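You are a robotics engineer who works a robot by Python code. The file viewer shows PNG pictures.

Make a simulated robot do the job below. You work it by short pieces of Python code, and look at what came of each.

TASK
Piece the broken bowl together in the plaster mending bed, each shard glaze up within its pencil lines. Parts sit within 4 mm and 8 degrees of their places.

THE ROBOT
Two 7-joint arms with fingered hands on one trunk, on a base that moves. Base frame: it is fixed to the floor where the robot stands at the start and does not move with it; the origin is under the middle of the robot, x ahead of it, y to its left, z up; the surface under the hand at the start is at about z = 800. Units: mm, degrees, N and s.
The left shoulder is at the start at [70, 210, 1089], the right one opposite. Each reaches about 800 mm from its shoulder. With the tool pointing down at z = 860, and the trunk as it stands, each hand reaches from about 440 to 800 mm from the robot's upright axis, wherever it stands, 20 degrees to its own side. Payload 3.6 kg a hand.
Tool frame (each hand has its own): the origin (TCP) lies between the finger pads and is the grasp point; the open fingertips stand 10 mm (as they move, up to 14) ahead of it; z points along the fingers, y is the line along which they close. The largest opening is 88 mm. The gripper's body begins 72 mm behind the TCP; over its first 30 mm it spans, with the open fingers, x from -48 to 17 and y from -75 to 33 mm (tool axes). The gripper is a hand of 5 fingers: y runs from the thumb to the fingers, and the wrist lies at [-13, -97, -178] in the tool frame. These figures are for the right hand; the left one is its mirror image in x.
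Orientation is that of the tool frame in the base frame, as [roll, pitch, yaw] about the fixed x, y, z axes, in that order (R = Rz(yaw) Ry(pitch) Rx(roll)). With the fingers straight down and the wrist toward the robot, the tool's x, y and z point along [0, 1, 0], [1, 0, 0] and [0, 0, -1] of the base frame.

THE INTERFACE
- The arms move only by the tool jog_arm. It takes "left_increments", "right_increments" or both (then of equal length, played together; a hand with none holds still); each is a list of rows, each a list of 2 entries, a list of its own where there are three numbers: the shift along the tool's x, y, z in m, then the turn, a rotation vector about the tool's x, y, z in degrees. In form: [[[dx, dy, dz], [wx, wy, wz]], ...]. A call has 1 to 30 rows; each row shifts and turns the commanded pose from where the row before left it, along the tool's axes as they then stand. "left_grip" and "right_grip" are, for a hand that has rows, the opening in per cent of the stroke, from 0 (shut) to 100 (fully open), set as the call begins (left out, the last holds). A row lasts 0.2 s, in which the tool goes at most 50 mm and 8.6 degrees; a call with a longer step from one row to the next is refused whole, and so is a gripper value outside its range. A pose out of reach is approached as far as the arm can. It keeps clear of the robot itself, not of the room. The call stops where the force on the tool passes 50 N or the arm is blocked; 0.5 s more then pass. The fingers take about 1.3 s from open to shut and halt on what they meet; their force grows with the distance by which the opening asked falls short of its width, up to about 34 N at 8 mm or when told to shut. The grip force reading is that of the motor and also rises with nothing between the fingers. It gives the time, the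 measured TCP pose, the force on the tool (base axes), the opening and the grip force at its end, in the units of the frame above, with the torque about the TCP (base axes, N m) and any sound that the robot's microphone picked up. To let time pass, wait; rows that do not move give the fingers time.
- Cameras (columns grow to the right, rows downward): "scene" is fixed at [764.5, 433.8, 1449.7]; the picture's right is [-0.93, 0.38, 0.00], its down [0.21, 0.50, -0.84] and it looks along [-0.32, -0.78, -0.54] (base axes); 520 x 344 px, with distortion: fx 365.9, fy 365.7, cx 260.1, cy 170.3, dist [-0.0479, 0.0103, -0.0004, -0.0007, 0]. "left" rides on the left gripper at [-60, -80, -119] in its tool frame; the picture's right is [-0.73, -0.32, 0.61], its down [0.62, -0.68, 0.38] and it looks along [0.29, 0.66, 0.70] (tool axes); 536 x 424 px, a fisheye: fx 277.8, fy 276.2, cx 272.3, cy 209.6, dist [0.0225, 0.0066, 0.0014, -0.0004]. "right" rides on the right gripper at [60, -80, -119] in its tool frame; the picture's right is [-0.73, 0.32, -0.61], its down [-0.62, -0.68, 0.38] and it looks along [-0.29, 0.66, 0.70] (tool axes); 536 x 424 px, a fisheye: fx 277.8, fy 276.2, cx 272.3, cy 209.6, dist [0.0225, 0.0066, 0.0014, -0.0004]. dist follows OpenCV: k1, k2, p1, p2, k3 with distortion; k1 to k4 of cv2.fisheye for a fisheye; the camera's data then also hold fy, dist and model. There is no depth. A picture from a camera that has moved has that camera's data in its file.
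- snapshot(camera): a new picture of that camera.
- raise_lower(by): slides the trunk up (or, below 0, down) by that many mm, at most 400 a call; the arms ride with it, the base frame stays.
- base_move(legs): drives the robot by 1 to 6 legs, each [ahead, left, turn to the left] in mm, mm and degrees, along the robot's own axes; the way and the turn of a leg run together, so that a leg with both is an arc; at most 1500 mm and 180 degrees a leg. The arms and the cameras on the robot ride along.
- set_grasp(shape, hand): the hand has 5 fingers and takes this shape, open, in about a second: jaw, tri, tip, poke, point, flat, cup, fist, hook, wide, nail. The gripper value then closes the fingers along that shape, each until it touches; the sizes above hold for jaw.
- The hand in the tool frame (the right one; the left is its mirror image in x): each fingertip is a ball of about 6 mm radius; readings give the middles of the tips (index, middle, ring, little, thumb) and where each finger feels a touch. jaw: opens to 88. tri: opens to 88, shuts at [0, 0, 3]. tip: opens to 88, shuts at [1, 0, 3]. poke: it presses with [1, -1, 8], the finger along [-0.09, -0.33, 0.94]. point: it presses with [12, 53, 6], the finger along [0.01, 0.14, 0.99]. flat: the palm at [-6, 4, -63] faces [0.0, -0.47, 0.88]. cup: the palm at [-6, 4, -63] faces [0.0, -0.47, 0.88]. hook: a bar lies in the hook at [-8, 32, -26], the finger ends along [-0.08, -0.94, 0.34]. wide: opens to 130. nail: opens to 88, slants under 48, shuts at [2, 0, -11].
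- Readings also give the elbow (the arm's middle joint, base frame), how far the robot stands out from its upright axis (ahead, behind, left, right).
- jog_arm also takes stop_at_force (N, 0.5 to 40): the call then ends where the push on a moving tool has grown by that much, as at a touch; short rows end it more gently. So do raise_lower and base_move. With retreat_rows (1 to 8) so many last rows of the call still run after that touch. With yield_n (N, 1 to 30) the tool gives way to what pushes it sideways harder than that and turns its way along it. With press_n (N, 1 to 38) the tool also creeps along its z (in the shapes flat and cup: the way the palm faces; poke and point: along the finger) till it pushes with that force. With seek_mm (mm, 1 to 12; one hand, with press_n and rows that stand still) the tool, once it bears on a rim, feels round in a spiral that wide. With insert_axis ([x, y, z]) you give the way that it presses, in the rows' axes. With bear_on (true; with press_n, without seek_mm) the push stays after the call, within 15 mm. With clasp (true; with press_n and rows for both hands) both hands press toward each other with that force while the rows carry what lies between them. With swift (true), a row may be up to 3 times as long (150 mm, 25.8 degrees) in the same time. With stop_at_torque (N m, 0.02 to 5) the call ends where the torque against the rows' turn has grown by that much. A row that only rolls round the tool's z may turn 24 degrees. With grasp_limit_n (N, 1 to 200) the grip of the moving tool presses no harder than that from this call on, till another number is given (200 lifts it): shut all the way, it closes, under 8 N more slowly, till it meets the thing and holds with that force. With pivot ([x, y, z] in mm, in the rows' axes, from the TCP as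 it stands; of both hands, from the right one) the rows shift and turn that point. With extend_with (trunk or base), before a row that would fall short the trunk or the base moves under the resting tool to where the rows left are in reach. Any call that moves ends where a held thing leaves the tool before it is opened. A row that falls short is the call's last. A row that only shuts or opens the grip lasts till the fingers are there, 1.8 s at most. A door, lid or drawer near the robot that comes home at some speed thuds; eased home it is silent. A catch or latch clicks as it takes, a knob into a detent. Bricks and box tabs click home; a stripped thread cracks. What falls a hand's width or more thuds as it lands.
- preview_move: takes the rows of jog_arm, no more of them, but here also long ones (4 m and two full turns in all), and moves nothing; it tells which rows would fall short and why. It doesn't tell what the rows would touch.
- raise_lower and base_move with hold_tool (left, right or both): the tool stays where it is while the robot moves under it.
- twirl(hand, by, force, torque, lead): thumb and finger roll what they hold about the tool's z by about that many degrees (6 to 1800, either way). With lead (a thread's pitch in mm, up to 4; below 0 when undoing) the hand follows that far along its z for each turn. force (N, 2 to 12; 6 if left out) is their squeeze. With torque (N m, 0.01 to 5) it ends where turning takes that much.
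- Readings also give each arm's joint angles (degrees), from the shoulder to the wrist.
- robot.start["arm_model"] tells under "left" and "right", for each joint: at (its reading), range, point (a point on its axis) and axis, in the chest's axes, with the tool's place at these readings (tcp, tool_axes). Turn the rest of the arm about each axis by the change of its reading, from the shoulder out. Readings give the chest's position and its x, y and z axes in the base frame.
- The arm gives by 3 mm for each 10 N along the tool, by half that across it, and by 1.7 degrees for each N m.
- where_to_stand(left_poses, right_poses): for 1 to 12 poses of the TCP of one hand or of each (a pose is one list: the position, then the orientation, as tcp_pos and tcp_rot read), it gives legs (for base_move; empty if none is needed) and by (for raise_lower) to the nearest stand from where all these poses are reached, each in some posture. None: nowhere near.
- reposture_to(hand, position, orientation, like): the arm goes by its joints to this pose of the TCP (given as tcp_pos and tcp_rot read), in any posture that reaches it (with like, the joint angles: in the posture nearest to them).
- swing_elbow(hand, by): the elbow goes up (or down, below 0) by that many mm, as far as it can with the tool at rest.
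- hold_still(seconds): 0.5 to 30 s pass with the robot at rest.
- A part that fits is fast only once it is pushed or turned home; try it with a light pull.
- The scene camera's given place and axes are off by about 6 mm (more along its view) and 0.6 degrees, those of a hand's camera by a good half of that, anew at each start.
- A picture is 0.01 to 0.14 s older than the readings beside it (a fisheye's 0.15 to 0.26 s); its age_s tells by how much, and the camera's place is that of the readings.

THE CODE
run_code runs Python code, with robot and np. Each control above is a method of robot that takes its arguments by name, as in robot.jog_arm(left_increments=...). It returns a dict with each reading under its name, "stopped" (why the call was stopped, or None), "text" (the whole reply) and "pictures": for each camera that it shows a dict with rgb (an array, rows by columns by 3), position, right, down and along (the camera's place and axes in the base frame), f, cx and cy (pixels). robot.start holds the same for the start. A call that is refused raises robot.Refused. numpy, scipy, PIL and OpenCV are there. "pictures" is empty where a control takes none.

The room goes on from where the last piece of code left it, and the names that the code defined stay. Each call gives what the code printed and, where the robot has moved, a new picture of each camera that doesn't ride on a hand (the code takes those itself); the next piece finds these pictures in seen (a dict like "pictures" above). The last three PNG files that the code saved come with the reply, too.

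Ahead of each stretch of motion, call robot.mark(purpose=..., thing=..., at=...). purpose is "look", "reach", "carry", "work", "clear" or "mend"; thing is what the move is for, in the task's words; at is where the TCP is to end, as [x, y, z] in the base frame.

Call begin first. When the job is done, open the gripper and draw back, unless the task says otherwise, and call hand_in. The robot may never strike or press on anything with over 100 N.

Request:
begin()

```text
The code runs in /workdir/runs/start0.
time: 0.0
left_tcp_pos: [522.7, -39.7, 1144.0]
left_tcp_rot: [-179.8, -0.1, 90.1]
left_contact_force: [0.6, 0.6, 0.2]
left_wrist_torque: [0.0, 0.02, 0.01]
left_gripper_width: 87.8
left_finger_force: 0.0
left_shape: jaw
left_fingertips: [[-5.0, 49.4, 2.1], [8.6, 49.7, 2.5], [22.3, 50.6, -0.5], [36.2, 47.5, -15.7], [-0.3, -50.2, 0.4]]
left_joint angles: [131.5, 10.7, -100.6, 83.5, 95.5, -80.8, 72.0]
left_elbow: [299.5, 239.2, 1288.8]
right_tcp_pos: [384.2, -421.9, 1144.6]
right_tcp_rot: [-179.9, 0.0, 89.9]
right_contact_force: [0.2, -0.3, -0.8]
right_wrist_torque: [0.01, 0.0, -0.01]
right_gripper_width: 87.4
right_finger_force: 0.1
right_shape: jaw
right_fingertips: [[4.6, 48.5, 2.0], [-8.5, 50.3, 2.7], [-23.0, 49.9, -0.3], [-36.3, 48.4, -16.4], [0.1, -49.8, 1.1]]
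right_joint angles: [34.6, 115.9, -6.1, 110.8, 111.9, -73.5, 16.7]
right_elbow: [19.0, -487.6, 1215.5]
trunk travel left (down, up): [-625.0, 315.0]
robot x, y, heading: [-2.6, -0.1, -0.2]
stands out: [586.0, 267.0, 302.0, 561.0]
chest position: [2.9, -1.5, 1088.5]
chest axes: [[1.0, 0.0, -0.002], [0.0, 1.0, 0.0016], [0.002, -0.0016, 1.0]]
at 0 s; pictures: scene
```

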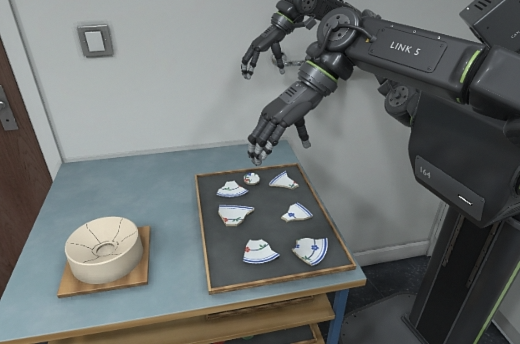

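```python
import numpy as np, cv2
from PIL import Image
print(robot.start.keys())
for k,v in robot.start.items():
    if k not in ('pictures','text'): print(k, v)
P={}
for c in ['scene','left','right']:
    r=robot.snapshot(camera=c)
    p=r['pictures'][c]; P[c]=p
    print(c,{k:v for k,v in p.items() if k!='rgb'})
    im=Image.fromarray(p['rgb']); im.resize((im.width*3,im.height*3) if c=='scene' else (im.width*2,im.height*2),Image.LANCZOS).save(f'{c}0.png')
```

```text
dict_keys(['stopped', 'text', 'time', 'left_tcp_pos', 'left_tcp_rot', 'left_contact_force', 'left_wrist_torque', 'left_gripper_width', 'left_finger_force', 'left_shape', 'left_fingertips', 'left_joint angles', 'left_elbow', 'right_tcp_pos', 'right_tcp_rot', 'right_contact_force', 'right_wrist_torque', 'right_gripper_width', 'right_finger_force', 'right_shape', 'right_fingertips', 'right_joint angles', 'right_elbow', 'trunk travel left (down, up)', 'robot x, y, heading', 'stands out', 'chest position', 'chest axes', 'pictures', 'arm_model'])
stopped None
time 0.0
left_tcp_pos [522.7, -39.7, 1144.0]
left_tcp_rot [-179.8, -0.1, 90.1]
left_contact_force [0.6, 0.6, 0.2]
left_wrist_torque [0.0, 0.02, 0.01]
left_gripper_width 87.8
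left_finger_force 0.0
left_shape jaw
left_fingertips [[-5.0, 49.4, 2.1], [8.6, 49.7, 2.5], [22.3, 50.6, -0.5], [36.2, 47.5, -15.7], [-0.3, -50.2, 0.4]]
left_joint angles [131.5, 10.7, -100.6, 83.5, 95.5, -80.8, 72.0]
left_elbow [299.5, 239.2, 1288.8]
right_tcp_pos [384.2, -421.9, 1144.6]
right_tcp_rot [-179.9, 0.0, 89.9]
right_contact_force [0.2, -0.3, -0.8]
right_wrist_torque [0.01, 0.0, -0.01]
right_gripper_width 87.4
right_finger_force 0.1
right_shape jaw
right_fingertips [[4.6, 48.5, 2.0], [-8.5, 50.3, 2.7], [-23.0, 49.9, -0.3], [-36.3, 48.4, -16.4], [0.1, -49.8, 1.1]]
right_joint angles [34.6, 115.9, -6.1, 110.8, 111.9, -73.5, 16.7]
right_elbow [19.0, -487.6, 1215.5]
trunk travel left (down, up) [-625.0, 315.0]
robot x, y, heading [-2.6, -0.1, -0.2]
stands out [586.0, 267.0, 302.0, 561.0]
chest position [2.9, -1.5, 1088.5]
chest axes [[1.0, 0.0, -0.002], [0.0, 1.0, 0.0016], [0.002, -0.0016, 1.0]]
arm_model {'left': {'at': [131.48, 10.69, -100.62, 83.47, 95.5, -80.81, 72.0], 'range': [[-66.0, 170.0], [-23.0, 147.0], [-147.0, 147.0], [2.0, 144.0], [-164.0, 164.0], [-81.0, 81.0], [-172.0, 172.0]], 'point': [[67.9, 144.1, 0.0], [67.9, 212.0, -0.1], [135.5, 229.2, 60.0], [300.8, 241.1, 199.5], [353.0, 162.3, 223.9], [420.4, -23.6, 235.6], [453.7, -23.6, 191.8]], 'axis': [[0.0, -1.0, 0.0016], [-0.6639, 0.0012, 0.7478], [-0.7349, -0.1865, -0.6521], [0.6269, 0.1798, -0.758], [-0.3406, 0.9384, -0.0591], [-0.7575, -0.3111, -0.5739], [-0.6041, 0.001, 0.7969]], 'slides': [False, False, False, False, False, False, False], 'tcp': [517.8, -36.4, 58.1], 'tool_axes': [[-0.0011, 1.0, -0.0021], [1.0, 0.0012, 0.0029], [0.0029, -0.0021, -1.0]]}, 'right': {'at': [34.61, 115.88, -6.12, 110.8, 111.95, -73.5, 16.72], 'range': [[-66.0, 170.0], [-23.0, 147.0], [-147.0, 147.0], [2.0, 144.0], [-164.0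, 164.0], [-81.0, 81.0], [-172.0, 172.0]], 'point': [[67.9, -140.6, 0.5], [67.9, -208.6, 0.6], [45.0, -291.3, 33.8], [17.0, -485.7, 125.3], [103.4, -484.9, 170.7], [282.3, -430.1, 235.6], [315.5, -430.2, 191.8]], 'axis': [[0.0, -1.0, 0.0016], [-0.8219, -0.0009, -0.5696], [-0.2486, -0.8991, 0.3602], [-0.422, 0.4353, 0.7953], [0.9033, 0.2766, 0.328], [0.2293, -0.9574, 0.1757], [0.6042, -0.0015, -0.7969]], 'slides': [False, False, False, False, False, False, False], 'tcp': [379.7, -417.9, 58.1], 'tool_axes': [[-0.0001, 1.0, -0.002], [1.0, 0.0001, 0.0029], [0.0029, -0.002, -1.0]]}}
scene {'position': array([ 764.5,  433.8, 1449.7]), 'right': array([-0.9255,  0.3787,  0.    ]), 'down': array([ 0.2061,  0.5037, -0.839 ]), 'along': array([-0.3177, -0.7765, -0.5442]), 'f': 365.9, 'cx': 260.1, 'cy': 170.3, 'fy': 365.7, 'dist': array([-0.0479,  0.0103, -0.0004, -0.0007,  0.    ]), 'model': 'radial', 'age_s': 0.03}
left {'position': array([ 442.8, -100.4, 1264.2]), 'right': array([-0.3212, -0.7258, -0.6083]), 'down': array([-0.6822,  0.6228, -0.3829]), 'along': array([ 0.6569,  0.2919, -0.6953]), 'f': 277.8, 'cx': 272.3, 'cy': 209.6, 'fy': 276.2, 'dist': array([ 0.0225,  0.0066,  0.0014, -0.0004]), 'model': 'fisheye', 'age_s': 0.237}
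right {'position': array([ 305.2, -361.7, 1263. ]), 'right': array([ 0.3229, -0.7271,  0.6059]), 'down': array([-0.6804, -0.6234, -0.3853]), 'along': array([ 0.6579, -0.2878, -0.696 ]), 'f': 277.8, 'cx': 272.3, 'cy': 209.6, 'fy': 276.2, 'dist': array([ 0.0225,  0.0066,  0.0014, -0.0004]), 'model': 'fisheye', 'age_s': 0.167}
at 0 s; pictures: scene0.png, left0.png, right0.png
```

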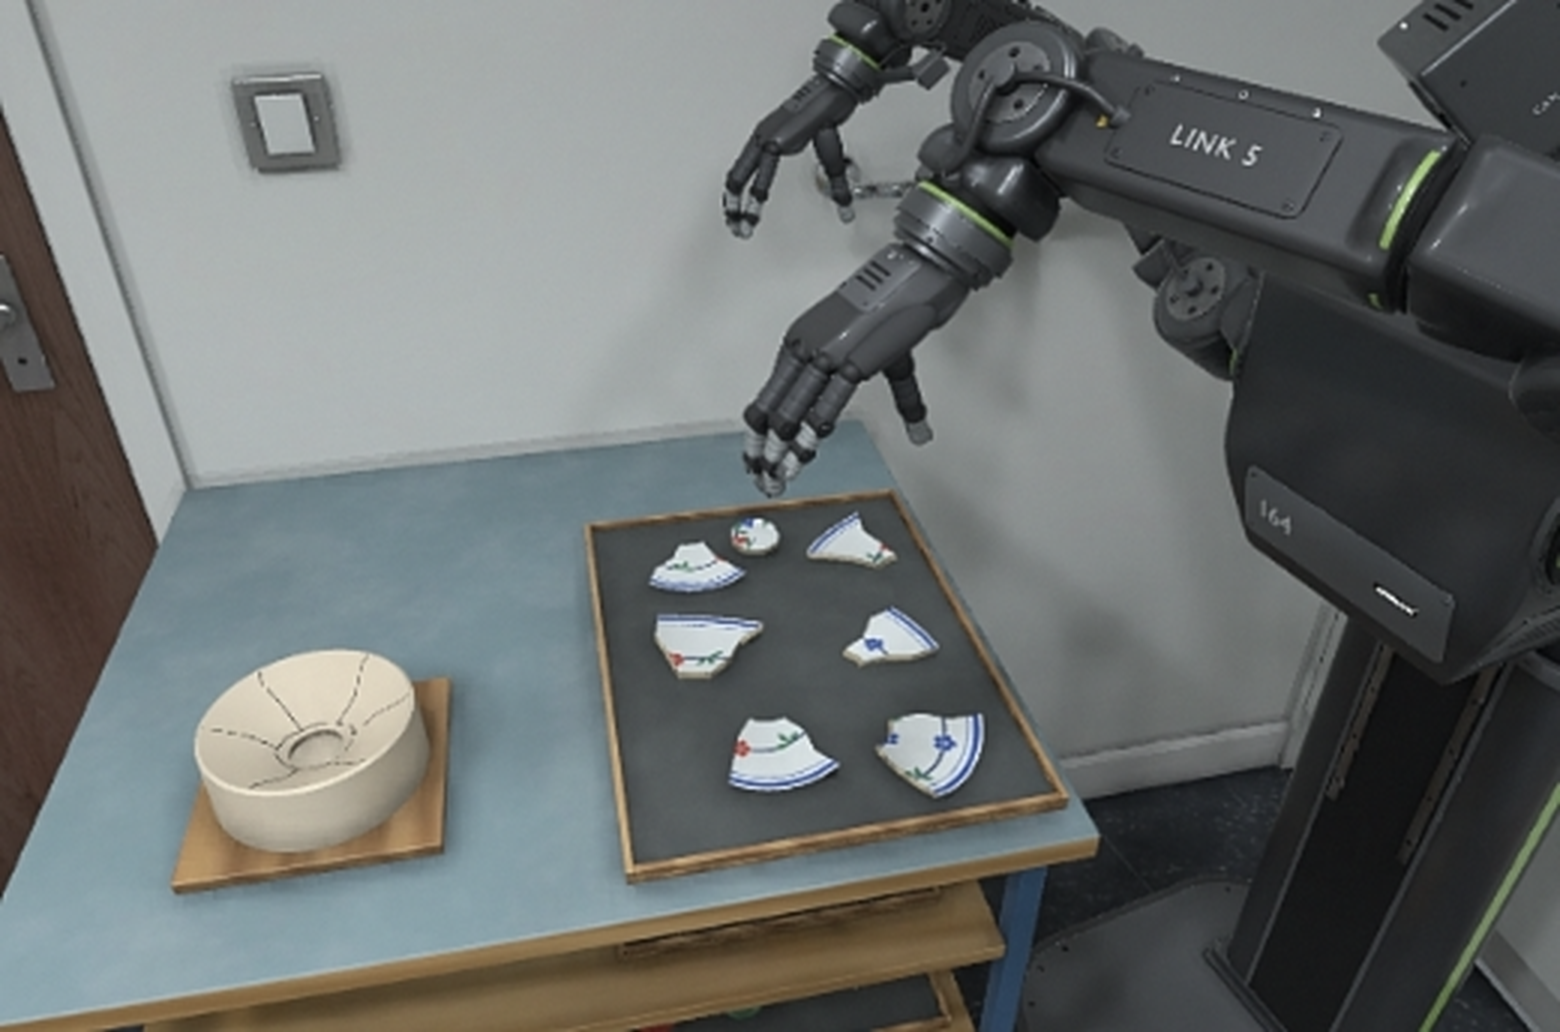

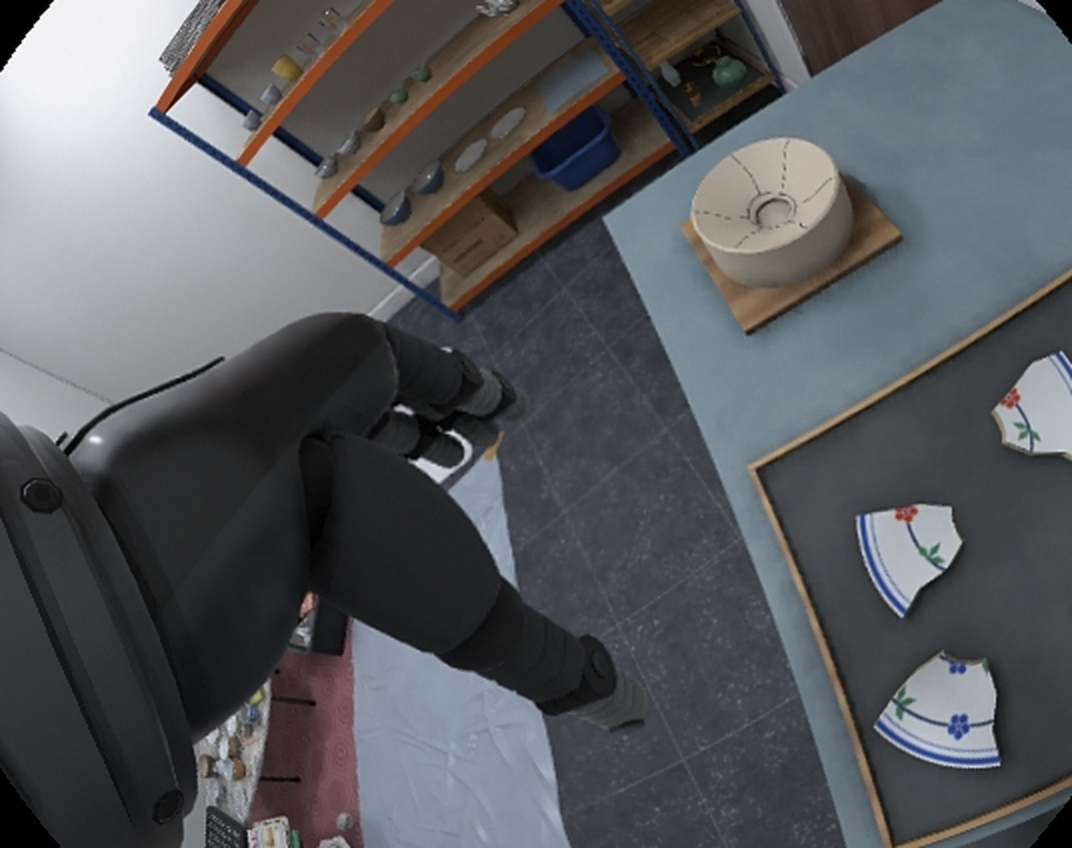

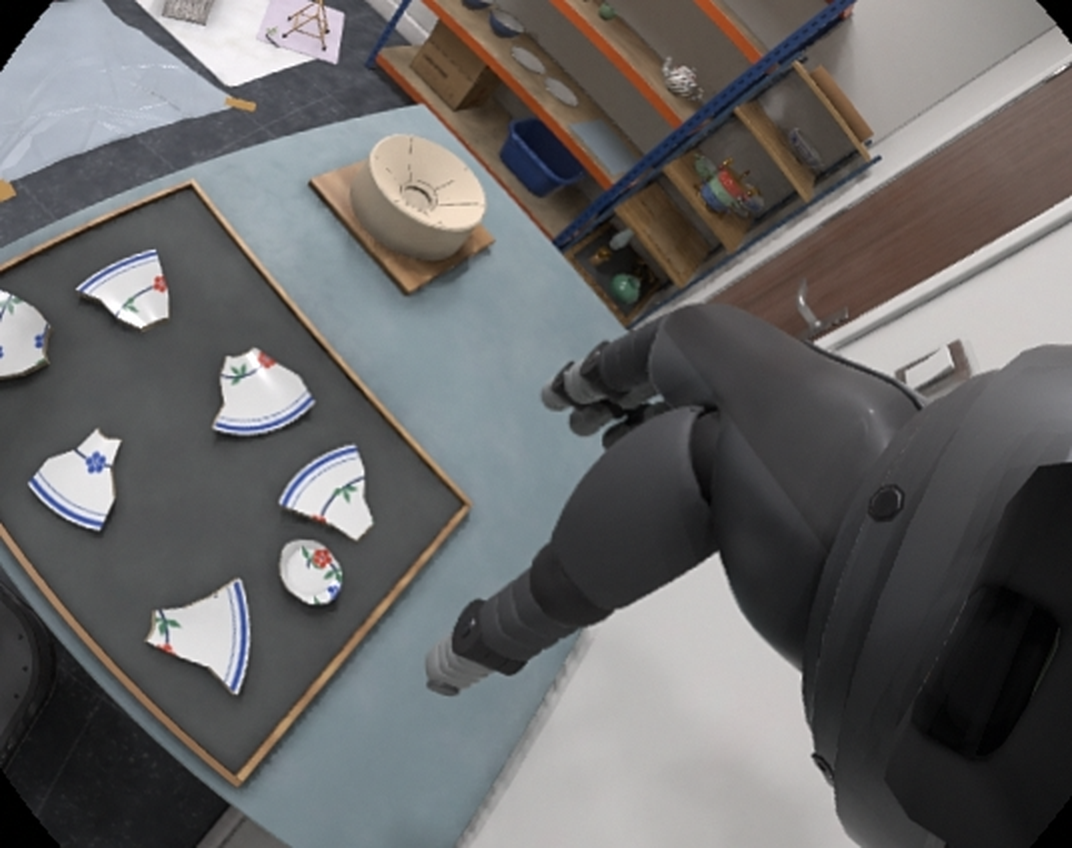

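```python
import pickle
from scipy.spatial.transform import Rotation as Rot
def snap(c,n=6):
    acc=None
    for i in range(n):
        r=robot.snapshot(camera=c); p=r['pictures'][c]
        acc=p['rgb'].astype(np.float32) if acc is None else acc+p['rgb']
    p=dict(p); p['img']=acc/n; p['rgb']=np.clip(acc/n,0,255).astype(np.uint8)
    p['read']={k:v for k,v in r.items() if k not in('pictures','text')}
    return p
def proj(p,X):
    X=np.asarray(X,float); sh=X.shape[:-1]; X=X.reshape(-1,3)-p['position']
    x=X@p['right'];y=X@p['down'];z=X@p['along']; d=p['dist']
    if p['model']=='fisheye':
        r=np.hypot(x,y)+1e-12; th=np.arctan2(r,z)
        td=th*(1+d[0]*th**2+d[1]*th**4+d[2]*th**6+d[3]*th**8)
        u=td*x/r; v=td*y/r
    else:
        a=x/z;b=y/z;r2=a*a+b*b;k=1+d[0]*r2+d[1]*r2**2+d[4]*r2**3
        u=a*k+2*d[2]*a*b+d[3]*(r2+2*a*a); v=b*k+d[2]*(r2+2*b*b)+2*d[3]*a*b
    return np.stack([u*p['f']+p['cx'],v*p['fy']+p['cy']],-1).reshape(sh+(2,))
def ray(p,uv):
    uv=np.asarray(uv,float); sh=uv.shape[:-1]; uv=uv.reshape(-1,2)
    u=(uv[:,0]-p['cx'])/p['f'];v=(uv[:,1]-p['cy'])/p['fy'];d=p['dist']
    if p['model']=='fisheye':
        td=np.hypot(u,v)+1e-12; th=td.copy()
        for i in range(12): th=td/(1+d[0]*th**2+d[1]*th**4+d[2]*th**6+d[3]*th**8)
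        x=np.sin(th)*u/td;y=np.sin(th)*v/td;z=np.cos(th)
    else:
        a=u.copy();b=v.copy()
        for i in range(12):
            r2=a*a+b*b;k=1+d[0]*r2+d[1]*r2**2+d[4]*r2**3
            a=(u-2*d[2]*a*b-d[3]*(r2+2*a*a))/k; b=(v-d[2]*(r2+2*b*b)-2*d[3]*a*b)/k
        x,y,z=a,b,np.ones_like(a)
    D=x[:,None]*p['right']+y[:,None]*p['down']+z[:,None]*p['along']
    D/=np.linalg.norm(D,axis=1)[:,None]
    return D.reshape(sh+(3,))
def onz(p,uv,z):
    D=ray(p,uv); t=(z-p['position'][2])/D[...,2]
    return p['position']+D*t[...,None]
def tri(obs):
    A=np.zeros((3,3));b=np.zeros(3)
    for p,uv in obs:
        d=ray(p,uv);M=np.eye(3)-np.outer(d,d);A+=M;b+=M@p['position']
    X=np.linalg.solve(A,b)
    return X,[np.round(proj(p,X)-uv,1) for p,uv in obs]
def crop(p,x0,y0,x1,y1,s,grid=10):
    im=p['img'] if 'img' in p else p['rgb'].astype(np.float32)
    W=int((x1-x0)*s);H=int((y1-y0)*s)
    mx,my=np.meshgrid(x0+np.arange(W)/s,y0+np.arange(H)/s)
    o=cv2.remap(im,mx.astype(np.float32),my.astype(np.float32),cv2.INTER_CUBIC)
    o=np.clip(o,0,255).astype(np.uint8)
    if grid:
        for x in range(int(np.ceil(x0/grid))*grid,int(x1),grid):
            X=int((x-x0)*s);cv2.line(o,(X,0),(X,8),(255,255,0),1);cv2.putText(o,str(x),(X-10,20),0,0.4,(255,255,0),1)
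        for y in range(int(np.ceil(y0/grid))*grid,int(y1),grid):
            Y=int((y-y0)*s);cv2.line(o,(0,Y),(8,Y),(255,255,0),1);cv2.putText(o,str(y),(10,Y+4),0,0.4,(255,255,0),1)
    return o
def save(n,o): Image.fromarray(o).save(n)
S0=snap('scene',10);L0=snap('left',10);R0=snap('right',10)
save('a.png',crop(S0,50,205,160,305,10))
save('b.png',crop(L0,335,60,460,175,9))
save('c.png',crop(R0,145,55,255,155,10))
```

```text
at 0 s; pictures: a.png, b.png, c.png
```

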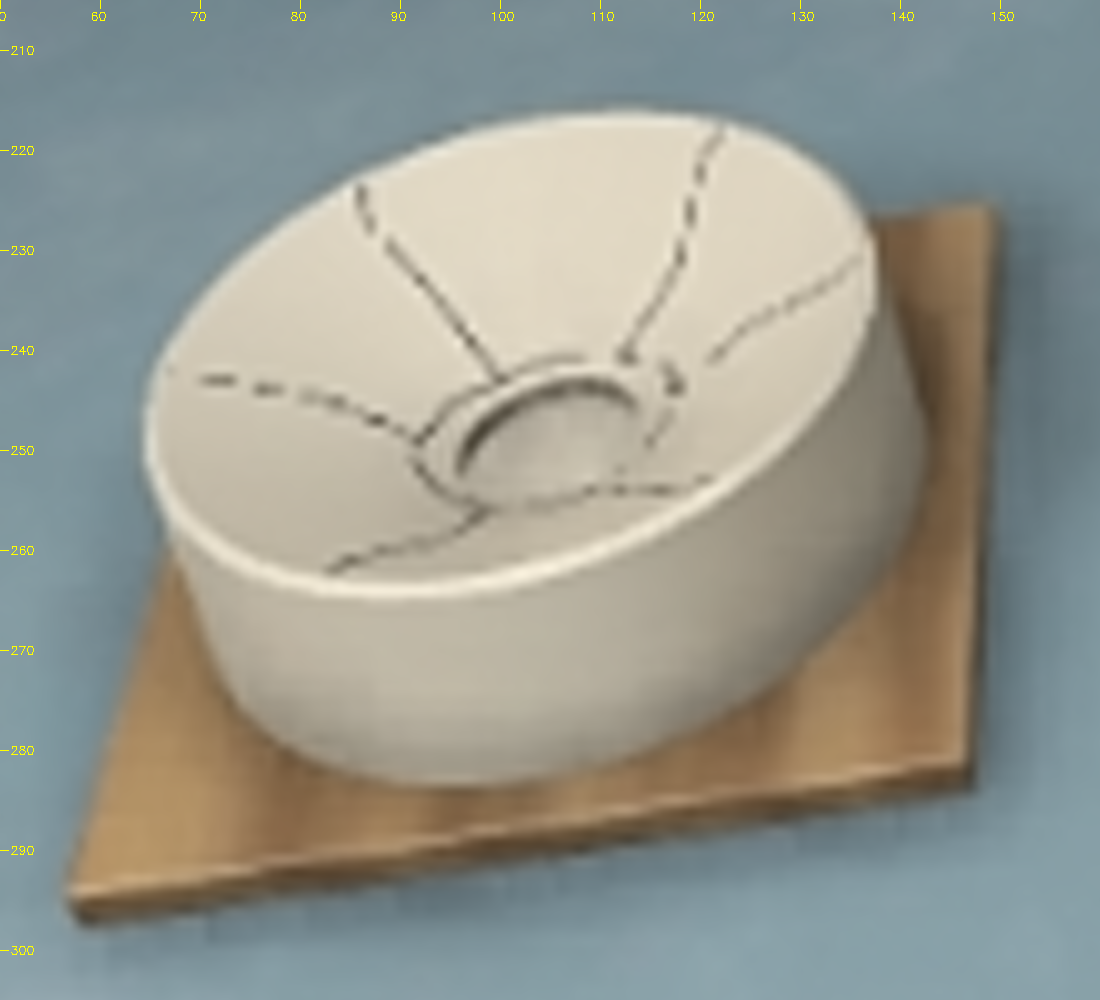

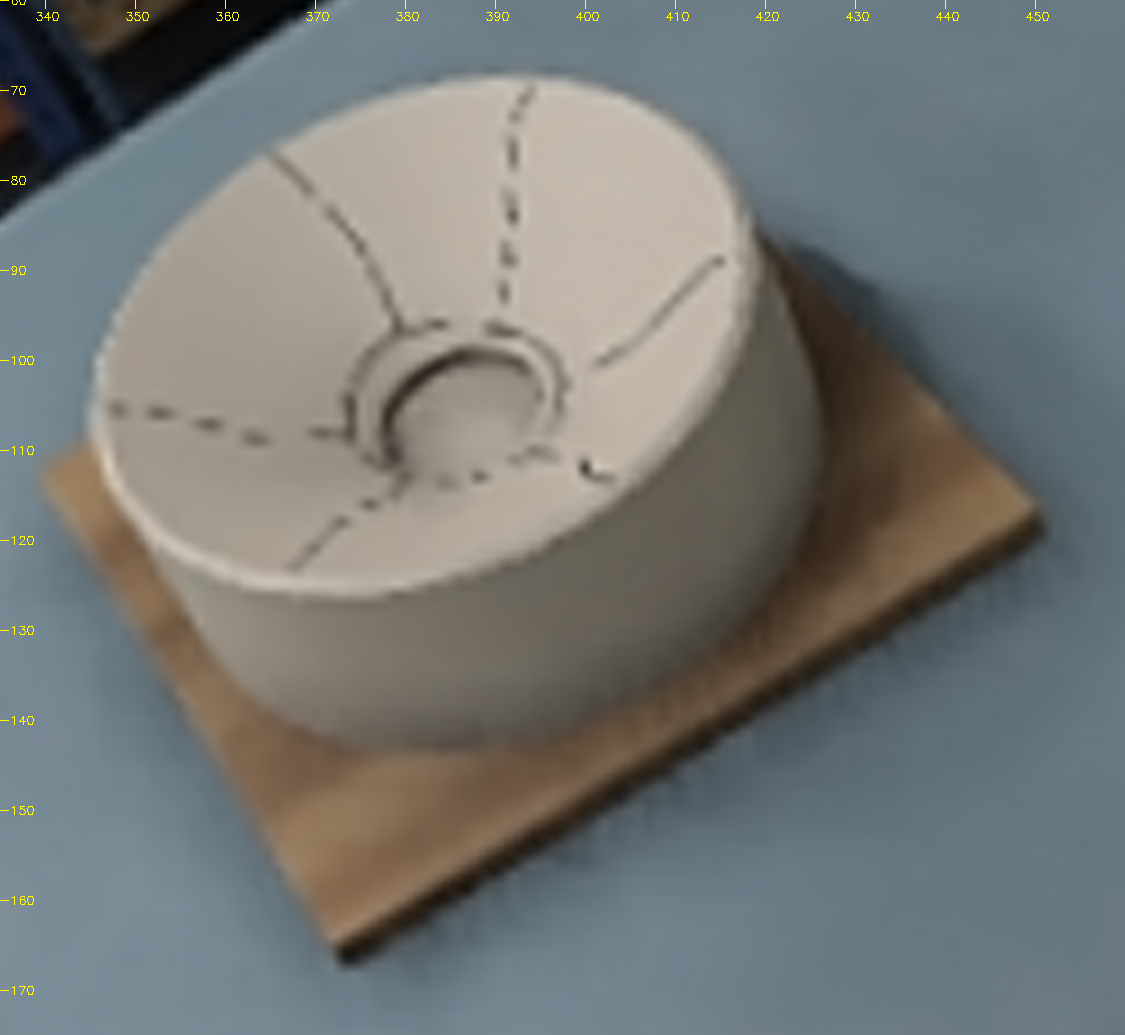

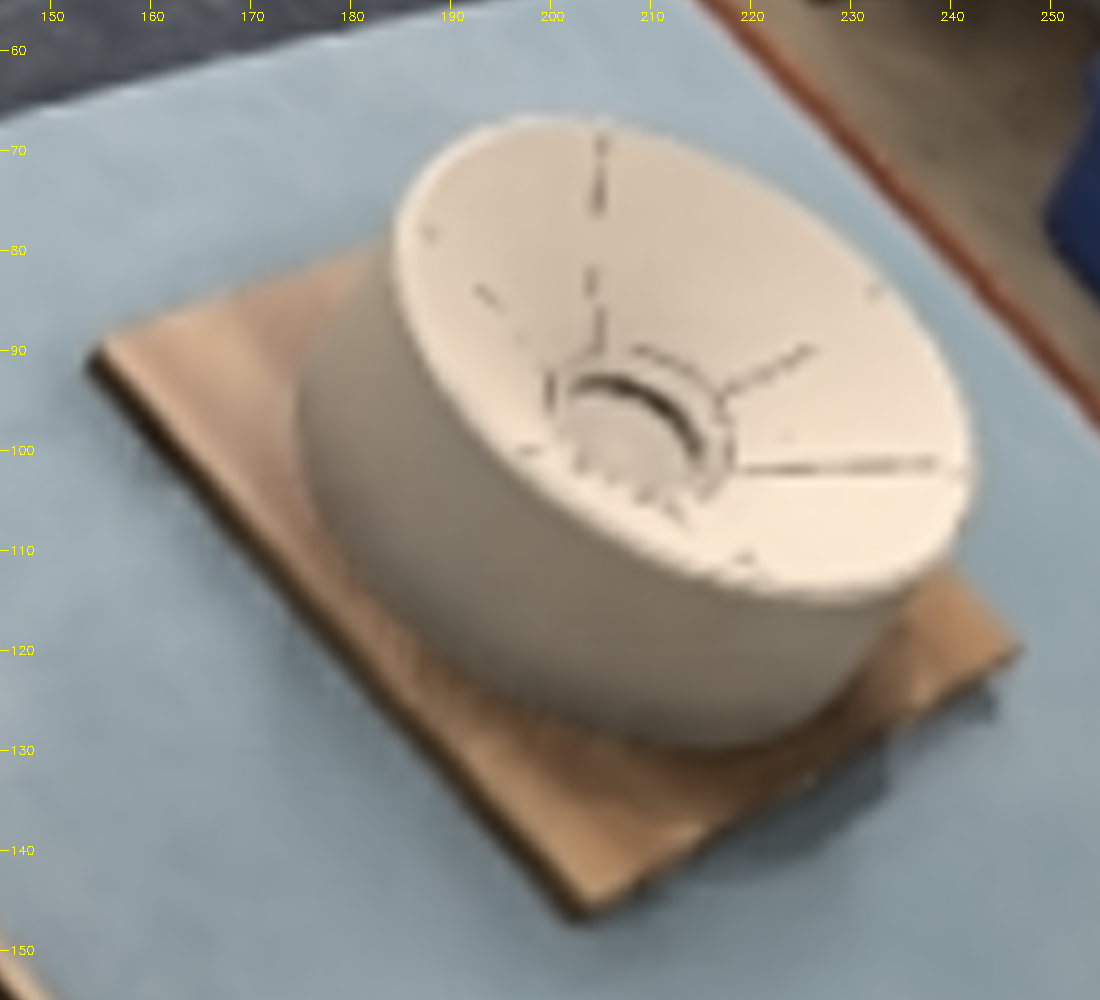

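```python
save('a.png',crop(S0,190,155,370,300,7))
save('b.png',crop(L0,365,120,536,424,4))
save('c.png',crop(R0,0,80,245,400,4))
```

```text
at 0 s; pictures: a.png, b.png, c.png
```

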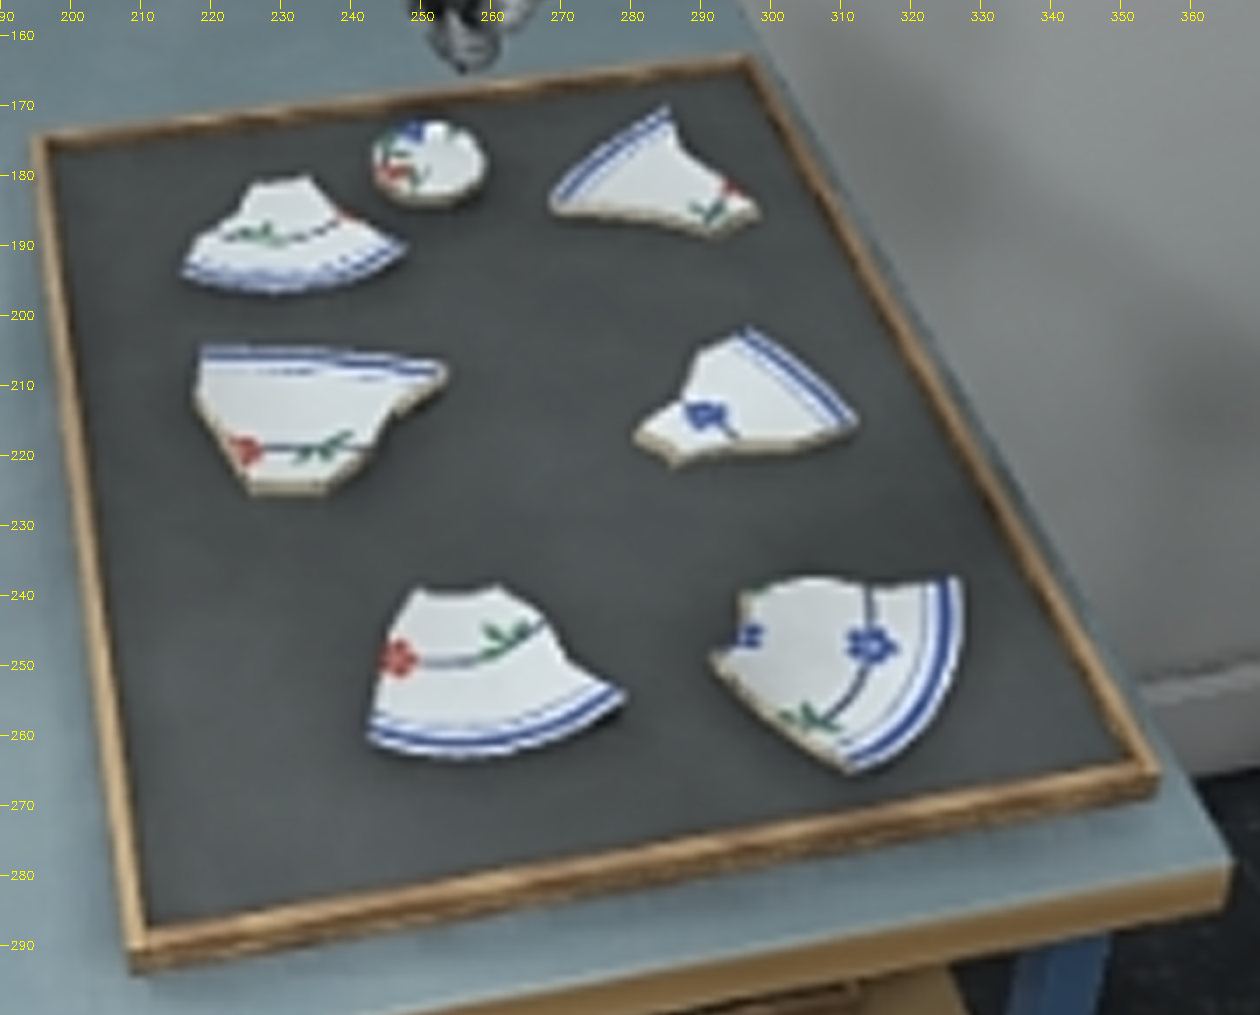

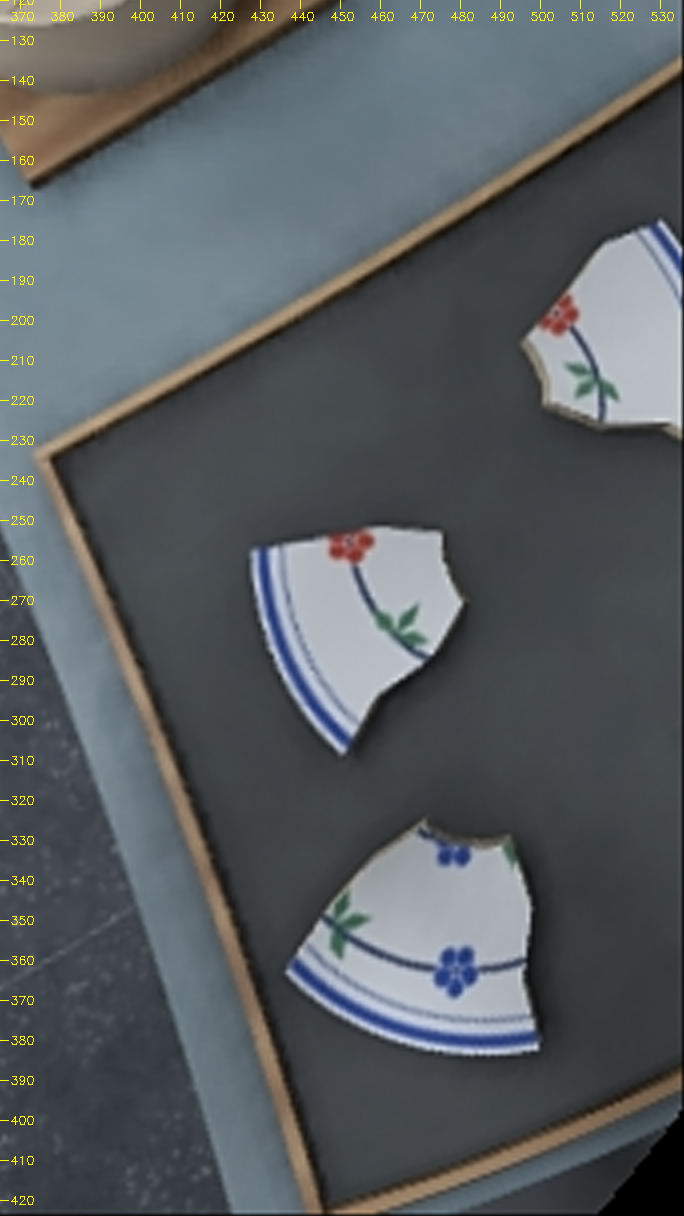

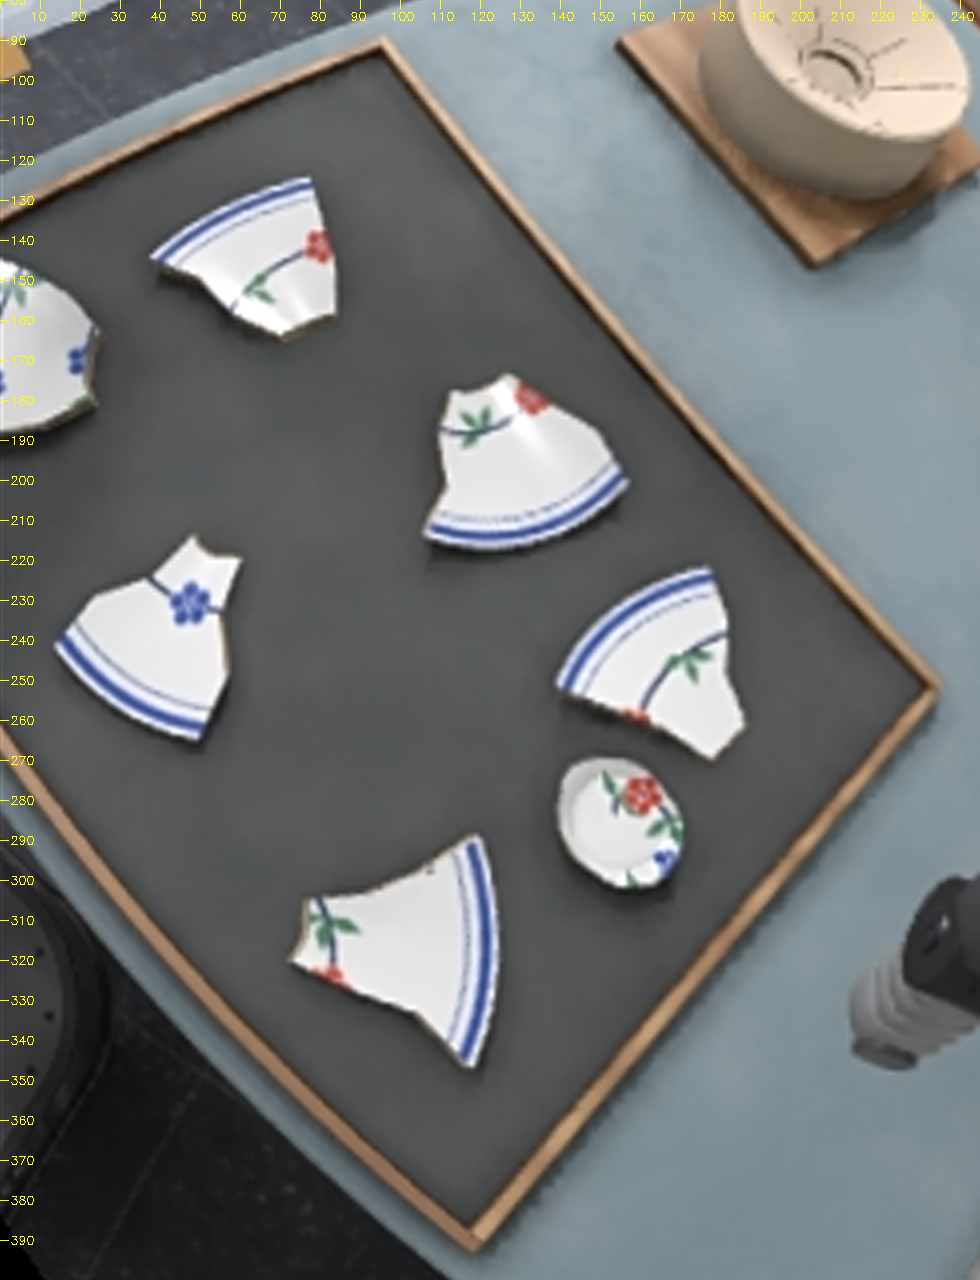

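```python
def c2p(x0,y0,s): return lambda X,Y:(x0+X/s,y0+Y/s)
s1=c2p(190,155,7); l1=c2p(365,120,4); r1=c2p(0,80,4)
s2=c2p(50,205,10); l2=c2p(335,60,9); r2=c2p(145,55,10)
pts={
'tray_xp_yp':dict(S=s1(130,950),L=l1(35,453),R=r1(385,37)),
'tray_xp_ym':dict(S=s1(33,135),R=r1(942,684)),
'tray_xm_ym':dict(S=s1(752,55),R=r1(473,1252)),
'board_xm_yp':dict(S=s2(970,762),L=l2(338,945),R=r2(98,345)),
'board_xm_ym':dict(S=s2(993,205),L=l2(1040,508),R=r2(595,905)),
'board_xp_yp':dict(S=s2(68,897),L=l2(40,472)),
'A_rim1':dict(S=s1(367,737),L=l1(251,549),R=r1(311,178)),
'A_rim2':dict(S=s1(626,694),L=l1(344,755),R=r1(150,257)),
'A_in1':dict(S=s1(415,589),L=l1(442,532),R=r1(336,313)),
'A_in2':dict(S=s1(499,586),L=l1(464,601),R=r1(283,337)),
'A_fl':dict(S=s1(398,657),L=l1(351,544),R=r1(320,246)),
'B_rim1':dict(S=s1(852,770),L=l1(287,970)),
'B_rim2':dict(S=s1(960,578),L=l1(539,1048)),
'B_in1':dict(S=s1(716,653),L=l1(423,822),R=r1(94,329)),
'B_in2':dict(S=s1(748,591),L=l1(510,840),R=r1(91,401)),
'B_fl':dict(S=s1(871,646),L=l1(456,972)),
'C_rim1':dict(S=s1(447,367),R=r1(424,536)),
'C_rim2':dict(S=s1(202,346),L=l1(660,220),R=r1(629,483)),
'C_in1':dict(S=s1(325,482),L=l1(549,401),R=r1(452,392)),
'C_in2':dict(S=s1(251,482),L=l1(526,339),R=r1(511,376)),
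'C_fl':dict(S=s1(243,450),L=l1(558,314),R=r1(532,398)),
'D_rim1':dict(S=s1(857,419),R=r1(54,645)),
'D_rim2':dict(S=s1(748,327),R=r1(203,740)),
'D_in1':dict(S=s1(674,456),R=r1(193,538)),
'D_in2':dict(S=s1(638,431),R=r1(241,560)),
'D_fl':dict(S=s1(706,415),R=r1(190,603)),
'E_rim1':dict(S=s1(182,272),R=r1(710,568)),
'E_rim2':dict(S=s1(407,248),R=r1(557,685)),
'E_in1':dict(S=s1(253,184),R=r1(745,726)),
'E_in2':dict(S=s1(308,177),R=r1(711,759)),
'F_rim1':dict(S=s1(549,203),R=r1(479,836)),
'F_rim2':dict(S=s1(668,105),R=r1(472,1067)),
'F_in1':dict(S=s1(716,227),R=r1(310,900)),
'F_in2':dict(S=s1(756,207),R=r1(294,961)),
'G_fl':dict(S=s1(391,174),R=r1(643,795)),
'bed_j1':dict(S=s2(420,440),L=l2(400,328),R=r2(722,392)),
'bed_j2':dict(S=s2(502,380),L=l2(500,326),R=r2(733,470)),
'bed_j6':dict(S=s2(485,513),L=l2(350,433),R=r2(598,355)),
}
cams=dict(S=S0,L=L0,R=R0)
for k,o in pts.items():
    X,e=tri([(cams[c],uv) for c,uv in o.items()])
    print(k,X.round(1),list(o),e)
```

```text
tray_xp_yp [668.6 -72.8 813. ] ['S', 'L', 'R'] [array([2.8, 1.9]), array([ 1.3, -3.5]), array([ 0.3, -1.1])]
tray_xp_ym [ 588.2 -520.4  813.2] ['S', 'R'] [array([2. , 1.5]), array([ 3.6, -1.5])]
tray_xm_ym [ 260.8 -456.1  820.1] ['S', 'R'] [array([2.2, 0.1]), array([ 4.1, -2.5])]
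board_xm_yp [ 788.2 -151.5  809. ] ['S', 'L', 'R'] [array([2. , 1.9]), array([ 1.1, -1.6]), array([ 1. , -1.2])]
board_xm_ym [ 755.5 -336.4  808.2] ['S', 'L', 'R'] [array([2.2, 1.6]), array([-0.4, -1.1]), array([ 2. , -0.6])]
board_xp_yp [ 973.  -182.7  814.8] ['S', 'L'] [array([1.1, 1.1]), array([-0.2, -1.3])]
A_rim1 [ 572.8 -122.6  818. ] ['S', 'L', 'R'] [array([3.2, 1.6]), array([ 1.1, -4.3]), array([ 0.6, -1.1])]
A_rim2 [ 486.  -106.5  821.2] ['S', 'L', 'R'] [array([3.5, 1. ]), array([ 0.9, -5.5]), array([ 0.1, -0.8])]
A_in1 [ 531.2 -185.2  814.8] ['S', 'L', 'R'] [array([3.3, 1.2]), array([-0. , -4.5]), array([ 0.9, -0.5])]
A_in2 [ 504.4 -176.1  815. ] ['S', 'L', 'R'] [array([2.8, 1.1]), array([ 0.6, -4.7]), array([ 0.1, -0.7])]
A_fl [ 549.7 -154.5  816.8] ['S', 'L', 'R'] [array([3.2, 1.3]), array([ 0.5, -4.4]), array([ 0.7, -0.8])]
B_rim1 [432.3 -47.5 825.1] ['S', 'L'] [array([4., 0.]), array([-0.1, -6.2])]
B_rim2 [ 357.8 -108.3  829.8] ['S', 'L'] [array([ 3.2, -0.3]), array([-0.3, -5.7])]
B_in1 [ 447.5 -115.9  817.9] ['S', 'L', 'R'] [array([3.5, 0.6]), array([ 0.5, -4.7]), array([ 0.9, -0.7])]
B_in2 [ 423.7 -139.3  817.4] ['S', 'L', 'R'] [array([3.2, 0.6]), array([ 0.7, -5.7]), array([-0. , -0.7])]
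B_fl [397.2 -97.7 821.1] ['S', 'L'] [array([ 3.7, -0.1]), array([-0.3, -6.2])]
C_rim1 [ 480.3 -289.1  823.6] ['S', 'R'] [array([2.3, 0.7]), array([ 3.7, -1.4])]
C_rim2 [ 561.9 -340.1  818.4] ['S', 'L', 'R'] [array([3. , 1.4]), array([-1., -3.]), array([ 2.3, -0.5])]
C_in1 [ 541.5 -251.2  814.1] ['S', 'L', 'R'] [array([3.2, 1.2]), array([-0.6, -3.5]), array([ 1.9, -0.5])]
C_in2 [ 567.5 -263.9  811.9] ['S', 'L', 'R'] [array([2.8, 1.4]), array([-0.3, -3.8]), array([ 1.1, -0.4])]
C_fl [ 565.  -279.6  814.5] ['S', 'L', 'R'] [array([2.9, 1.3]), array([-0.7, -3.3]), array([ 1.7, -0.4])]
D_rim1 [ 347.2 -205.7  822. ] ['S', 'R'] [array([ 1.8, -0. ]), array([ 3. , -1.1])]
D_rim2 [ 358.9 -273.   820.8] ['S', 'R'] [array([1.8, 0.1]), array([ 3.1, -1.3])]
D_in1 [ 417.2 -217.   816.6] ['S', 'R'] [array([2.3, 0.3]), array([ 3.6, -1.3])]
D_in2 [ 423.5 -237.1  815. ] ['S', 'R'] [array([2. , 0.3]), array([ 3.2, -1.1])]
D_fl [ 396.3 -234.   817. ] ['S', 'R'] [array([2. , 0.2]), array([ 3.2, -1.2])]
E_rim1 [ 557.  -393.6  817.5] ['S', 'R'] [array([2., 1.]), array([ 3.3, -1.3])]
E_rim2 [ 466.6 -369.9  821.9] ['S', 'R'] [array([2.1, 0.7]), array([ 3.6, -1.5])]
E_in1 [ 507.9 -447.7  813.4] ['S', 'R'] [array([2.3, 1.2]), array([ 4. , -1.7])]
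E_in2 [ 484.7 -442.1  815.1] ['S', 'R'] [array([2.2, 1. ]), array([ 4. , -1.7])]
F_rim1 [ 397.6 -379.2  820.8] ['S', 'R'] [array([2.3, 0.6]), array([ 4.1, -1.9])]
F_rim2 [ 321.3 -421.9  827. ] ['S', 'R'] [array([2.2, 0.3]), array([ 4.1, -2.2])]
F_in1 [ 338.3 -340.2  819.3] ['S', 'R'] [array([2.1, 0.2]), array([ 3.8, -1.8])]
F_in2 [ 316.  -347.4  819.2] ['S', 'R'] [array([2. , 0.1]), array([ 3.6, -1.7])]
G_fl [ 452.1 -425.1  819.5] ['S', 'R'] [array([2.3, 0.9]), array([ 4.2, -1.8])]
bed_j1 [ 893.5 -266.8  839.2] ['S', 'L', 'R'] [array([1.4, 1.7]), array([ 0.8, -0.5]), array([ 1.4, -1.1])]
bed_j2 [ 875.4 -283.9  836.1] ['S', 'L', 'R'] [array([1.4, 1.8]), array([ 0.8, -0.7]), array([ 1.3, -1.1])]
bed_j6 [ 879.7 -238.3  835.7] ['S', 'L', 'R'] [array([2.1, 2.4]), array([ 1.2, -0.5]), array([ 2.1, -1.7])]
at 0 s; pictures: none, as the robot has not moved
```

```python
from scipy.optimize import least_squares
def adj(p,d):
    q=dict(p);R=Rot.from_rotvec(np.radians(d[3:6])).as_matrix()
    q['position']=p['position']+d[:3]
    M=np.stack([p['right'],p['down'],p['along']],1);U,_,Vt=np.linalg.svd(M);M=R@U@Vt
    q['right'],q['down'],q['along']=M.T
    return q
names=list(pts);X0=np.array([tri([(cams[c],uv) for c,uv in pts[k].items()])[0] for k in names])
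def res(x):
    cs={c:adj(cams[c],x[6*i:6*i+6]) for i,c in enumerate('SLR')};X=x[18:].reshape(-1,3);r=[]
    for k,Xk in zip(names,X):
        for c,uv in pts[k].items(): r+=list((proj(cs[c],Xk)-uv)/0.4)
    r+=list(x[0:3]/5)+list(x[3:6]/0.45)+list(x[6:9]/3)+list(x[9:12]/0.3)+list(x[12:15]/3)+list(x[15:18]/0.3)
    r+=[(X[0,2]-X[1,2])/1,(X[0,2]-X[2,2])/1]
    return np.array(r)
sol=least_squares(res,np.r_[np.zeros(18),X0.ravel()],loss='soft_l1')
print(sol.x[:18].reshape(3,6).round(2),np.sqrt(np.mean(sol.fun**2)))
CA={c:adj(cams[c],sol.x[6*i:6*i+6]) for i,c in enumerate('SLR')}
XP=dict(zip(names,sol.x[18:].reshape(-1,3)))
for k in names: print(k,XP[k].round(1))
def ortho(p,x0,x1,y0,y1,z,s,grid=50):
    # picture: up=+x, left=+y
    W=int((y1-y0)*s);H=int((x1-x0)*s)
    yy,xx=np.meshgrid(y1-np.arange(W)/s,x1-np.arange(H)/s)
    X=np.stack([xx,yy,np.full_like(xx,z)],-1);uv=proj(p,X).astype(np.float32)
    ok=((X-p['position'])@p['along'])>0
    o=cv2.remap(p['img'],uv[...,0],uv[...,1],cv2.INTER_CUBIC);o=np.clip(o*ok[...,None],0,255).astype(np.uint8)
    if grid:
        for x in range(int(np.ceil(x0/grid))*grid,int(x1),grid):
            Y=int((x1-x)*s);cv2.line(o,(0,Y),(8,Y),(255,255,0),1);cv2.putText(o,str(x),(10,Y+4),0,0.4,(255,255,0),1)
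        for y in range(int(np.ceil(y0/grid))*grid,int(y1),grid):
            Xx=int((y1-y)*s);cv2.line(o,(Xx,0),(Xx,8),(255,255,0),1);cv2.putText(o,str(y),(Xx-10,20),0,0.4,(255,255,0),1)
    return o
save('a.png',np.hstack([ortho(CA[c],150,1200,-750,100,800,0.7,100) for c in 'SLR']))
save('b.png',np.hstack([ortho(CA[c],-600,2000,-900,1400,0,0.26,200) for c in 'SLR']))
```

```text
[[-3.65  1.56  0.95  0.33  0.07 -0.52]
 [ 5.51 -1.89 -6.39 -0.01  0.22 -0.11]
 [-1.85  1.13  3.9   0.01 -0.08  0.33]] 0.5435101752657507
tray_xp_yp [664.3 -70.4 815.3]
tray_xp_ym [ 581.1 -513.   815.5]
tray_xm_ym [ 252.6 -453.4  815. ]
board_xm_yp [ 781.8 -148.6  812.4]
board_xm_ym [ 748.4 -330.6  812.6]
board_xp_yp [ 965.1 -182.4  812.8]
A_rim1 [ 569.5 -119.2  819.6]
A_rim2 [ 483.6 -103.   821.4]
A_in1 [ 528.1 -181.4  816.2]
A_in2 [ 502.  -172.2  815.6]
A_fl [ 546.6 -150.9  818.3]
B_rim1 [428.6 -45.3 819.8]
B_rim2 [ 354.  -106.5  823. ]
B_in1 [ 445.3 -112.6  817.3]
B_in2 [ 421.6 -135.6  816.3]
B_fl [393.5 -95.5 815.5]
C_rim1 [ 474.6 -283.2  823.1]
C_rim2 [ 558.2 -334.7  820.6]
C_in1 [ 538.3 -246.9  815.9]
C_in2 [ 563.8 -259.1  814.1]
C_fl [ 561.4 -274.8  816.8]
D_rim1 [ 341.3 -199.4  819.2]
D_rim2 [ 353.1 -267.4  817.9]
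D_in1 [ 411.2 -210.6  815. ]
D_in2 [ 418.  -231.   813.5]
D_fl [ 390.6 -227.9  815. ]
E_rim1 [ 550.9 -387.6  819. ]
E_rim2 [ 460.9 -364.4  821.5]
E_in1 [ 501.4 -441.5  814.3]
E_in2 [ 478.5 -436.3  815.5]
F_rim1 [ 391.4 -374.1  818.8]
F_rim2 [ 314.5 -418.1  823. ]
F_in1 [ 331.8 -335.3  815.7]
F_in2 [ 309.4 -342.9  815. ]
G_fl [ 445.9 -419.6  819. ]
bed_j1 [ 884.4 -262.4  843.3]
bed_j2 [ 866.4 -279.1  840.3]
bed_j6 [ 871.6 -234.7  839.9]
at 0 s; pictures: a.png, b.png
```

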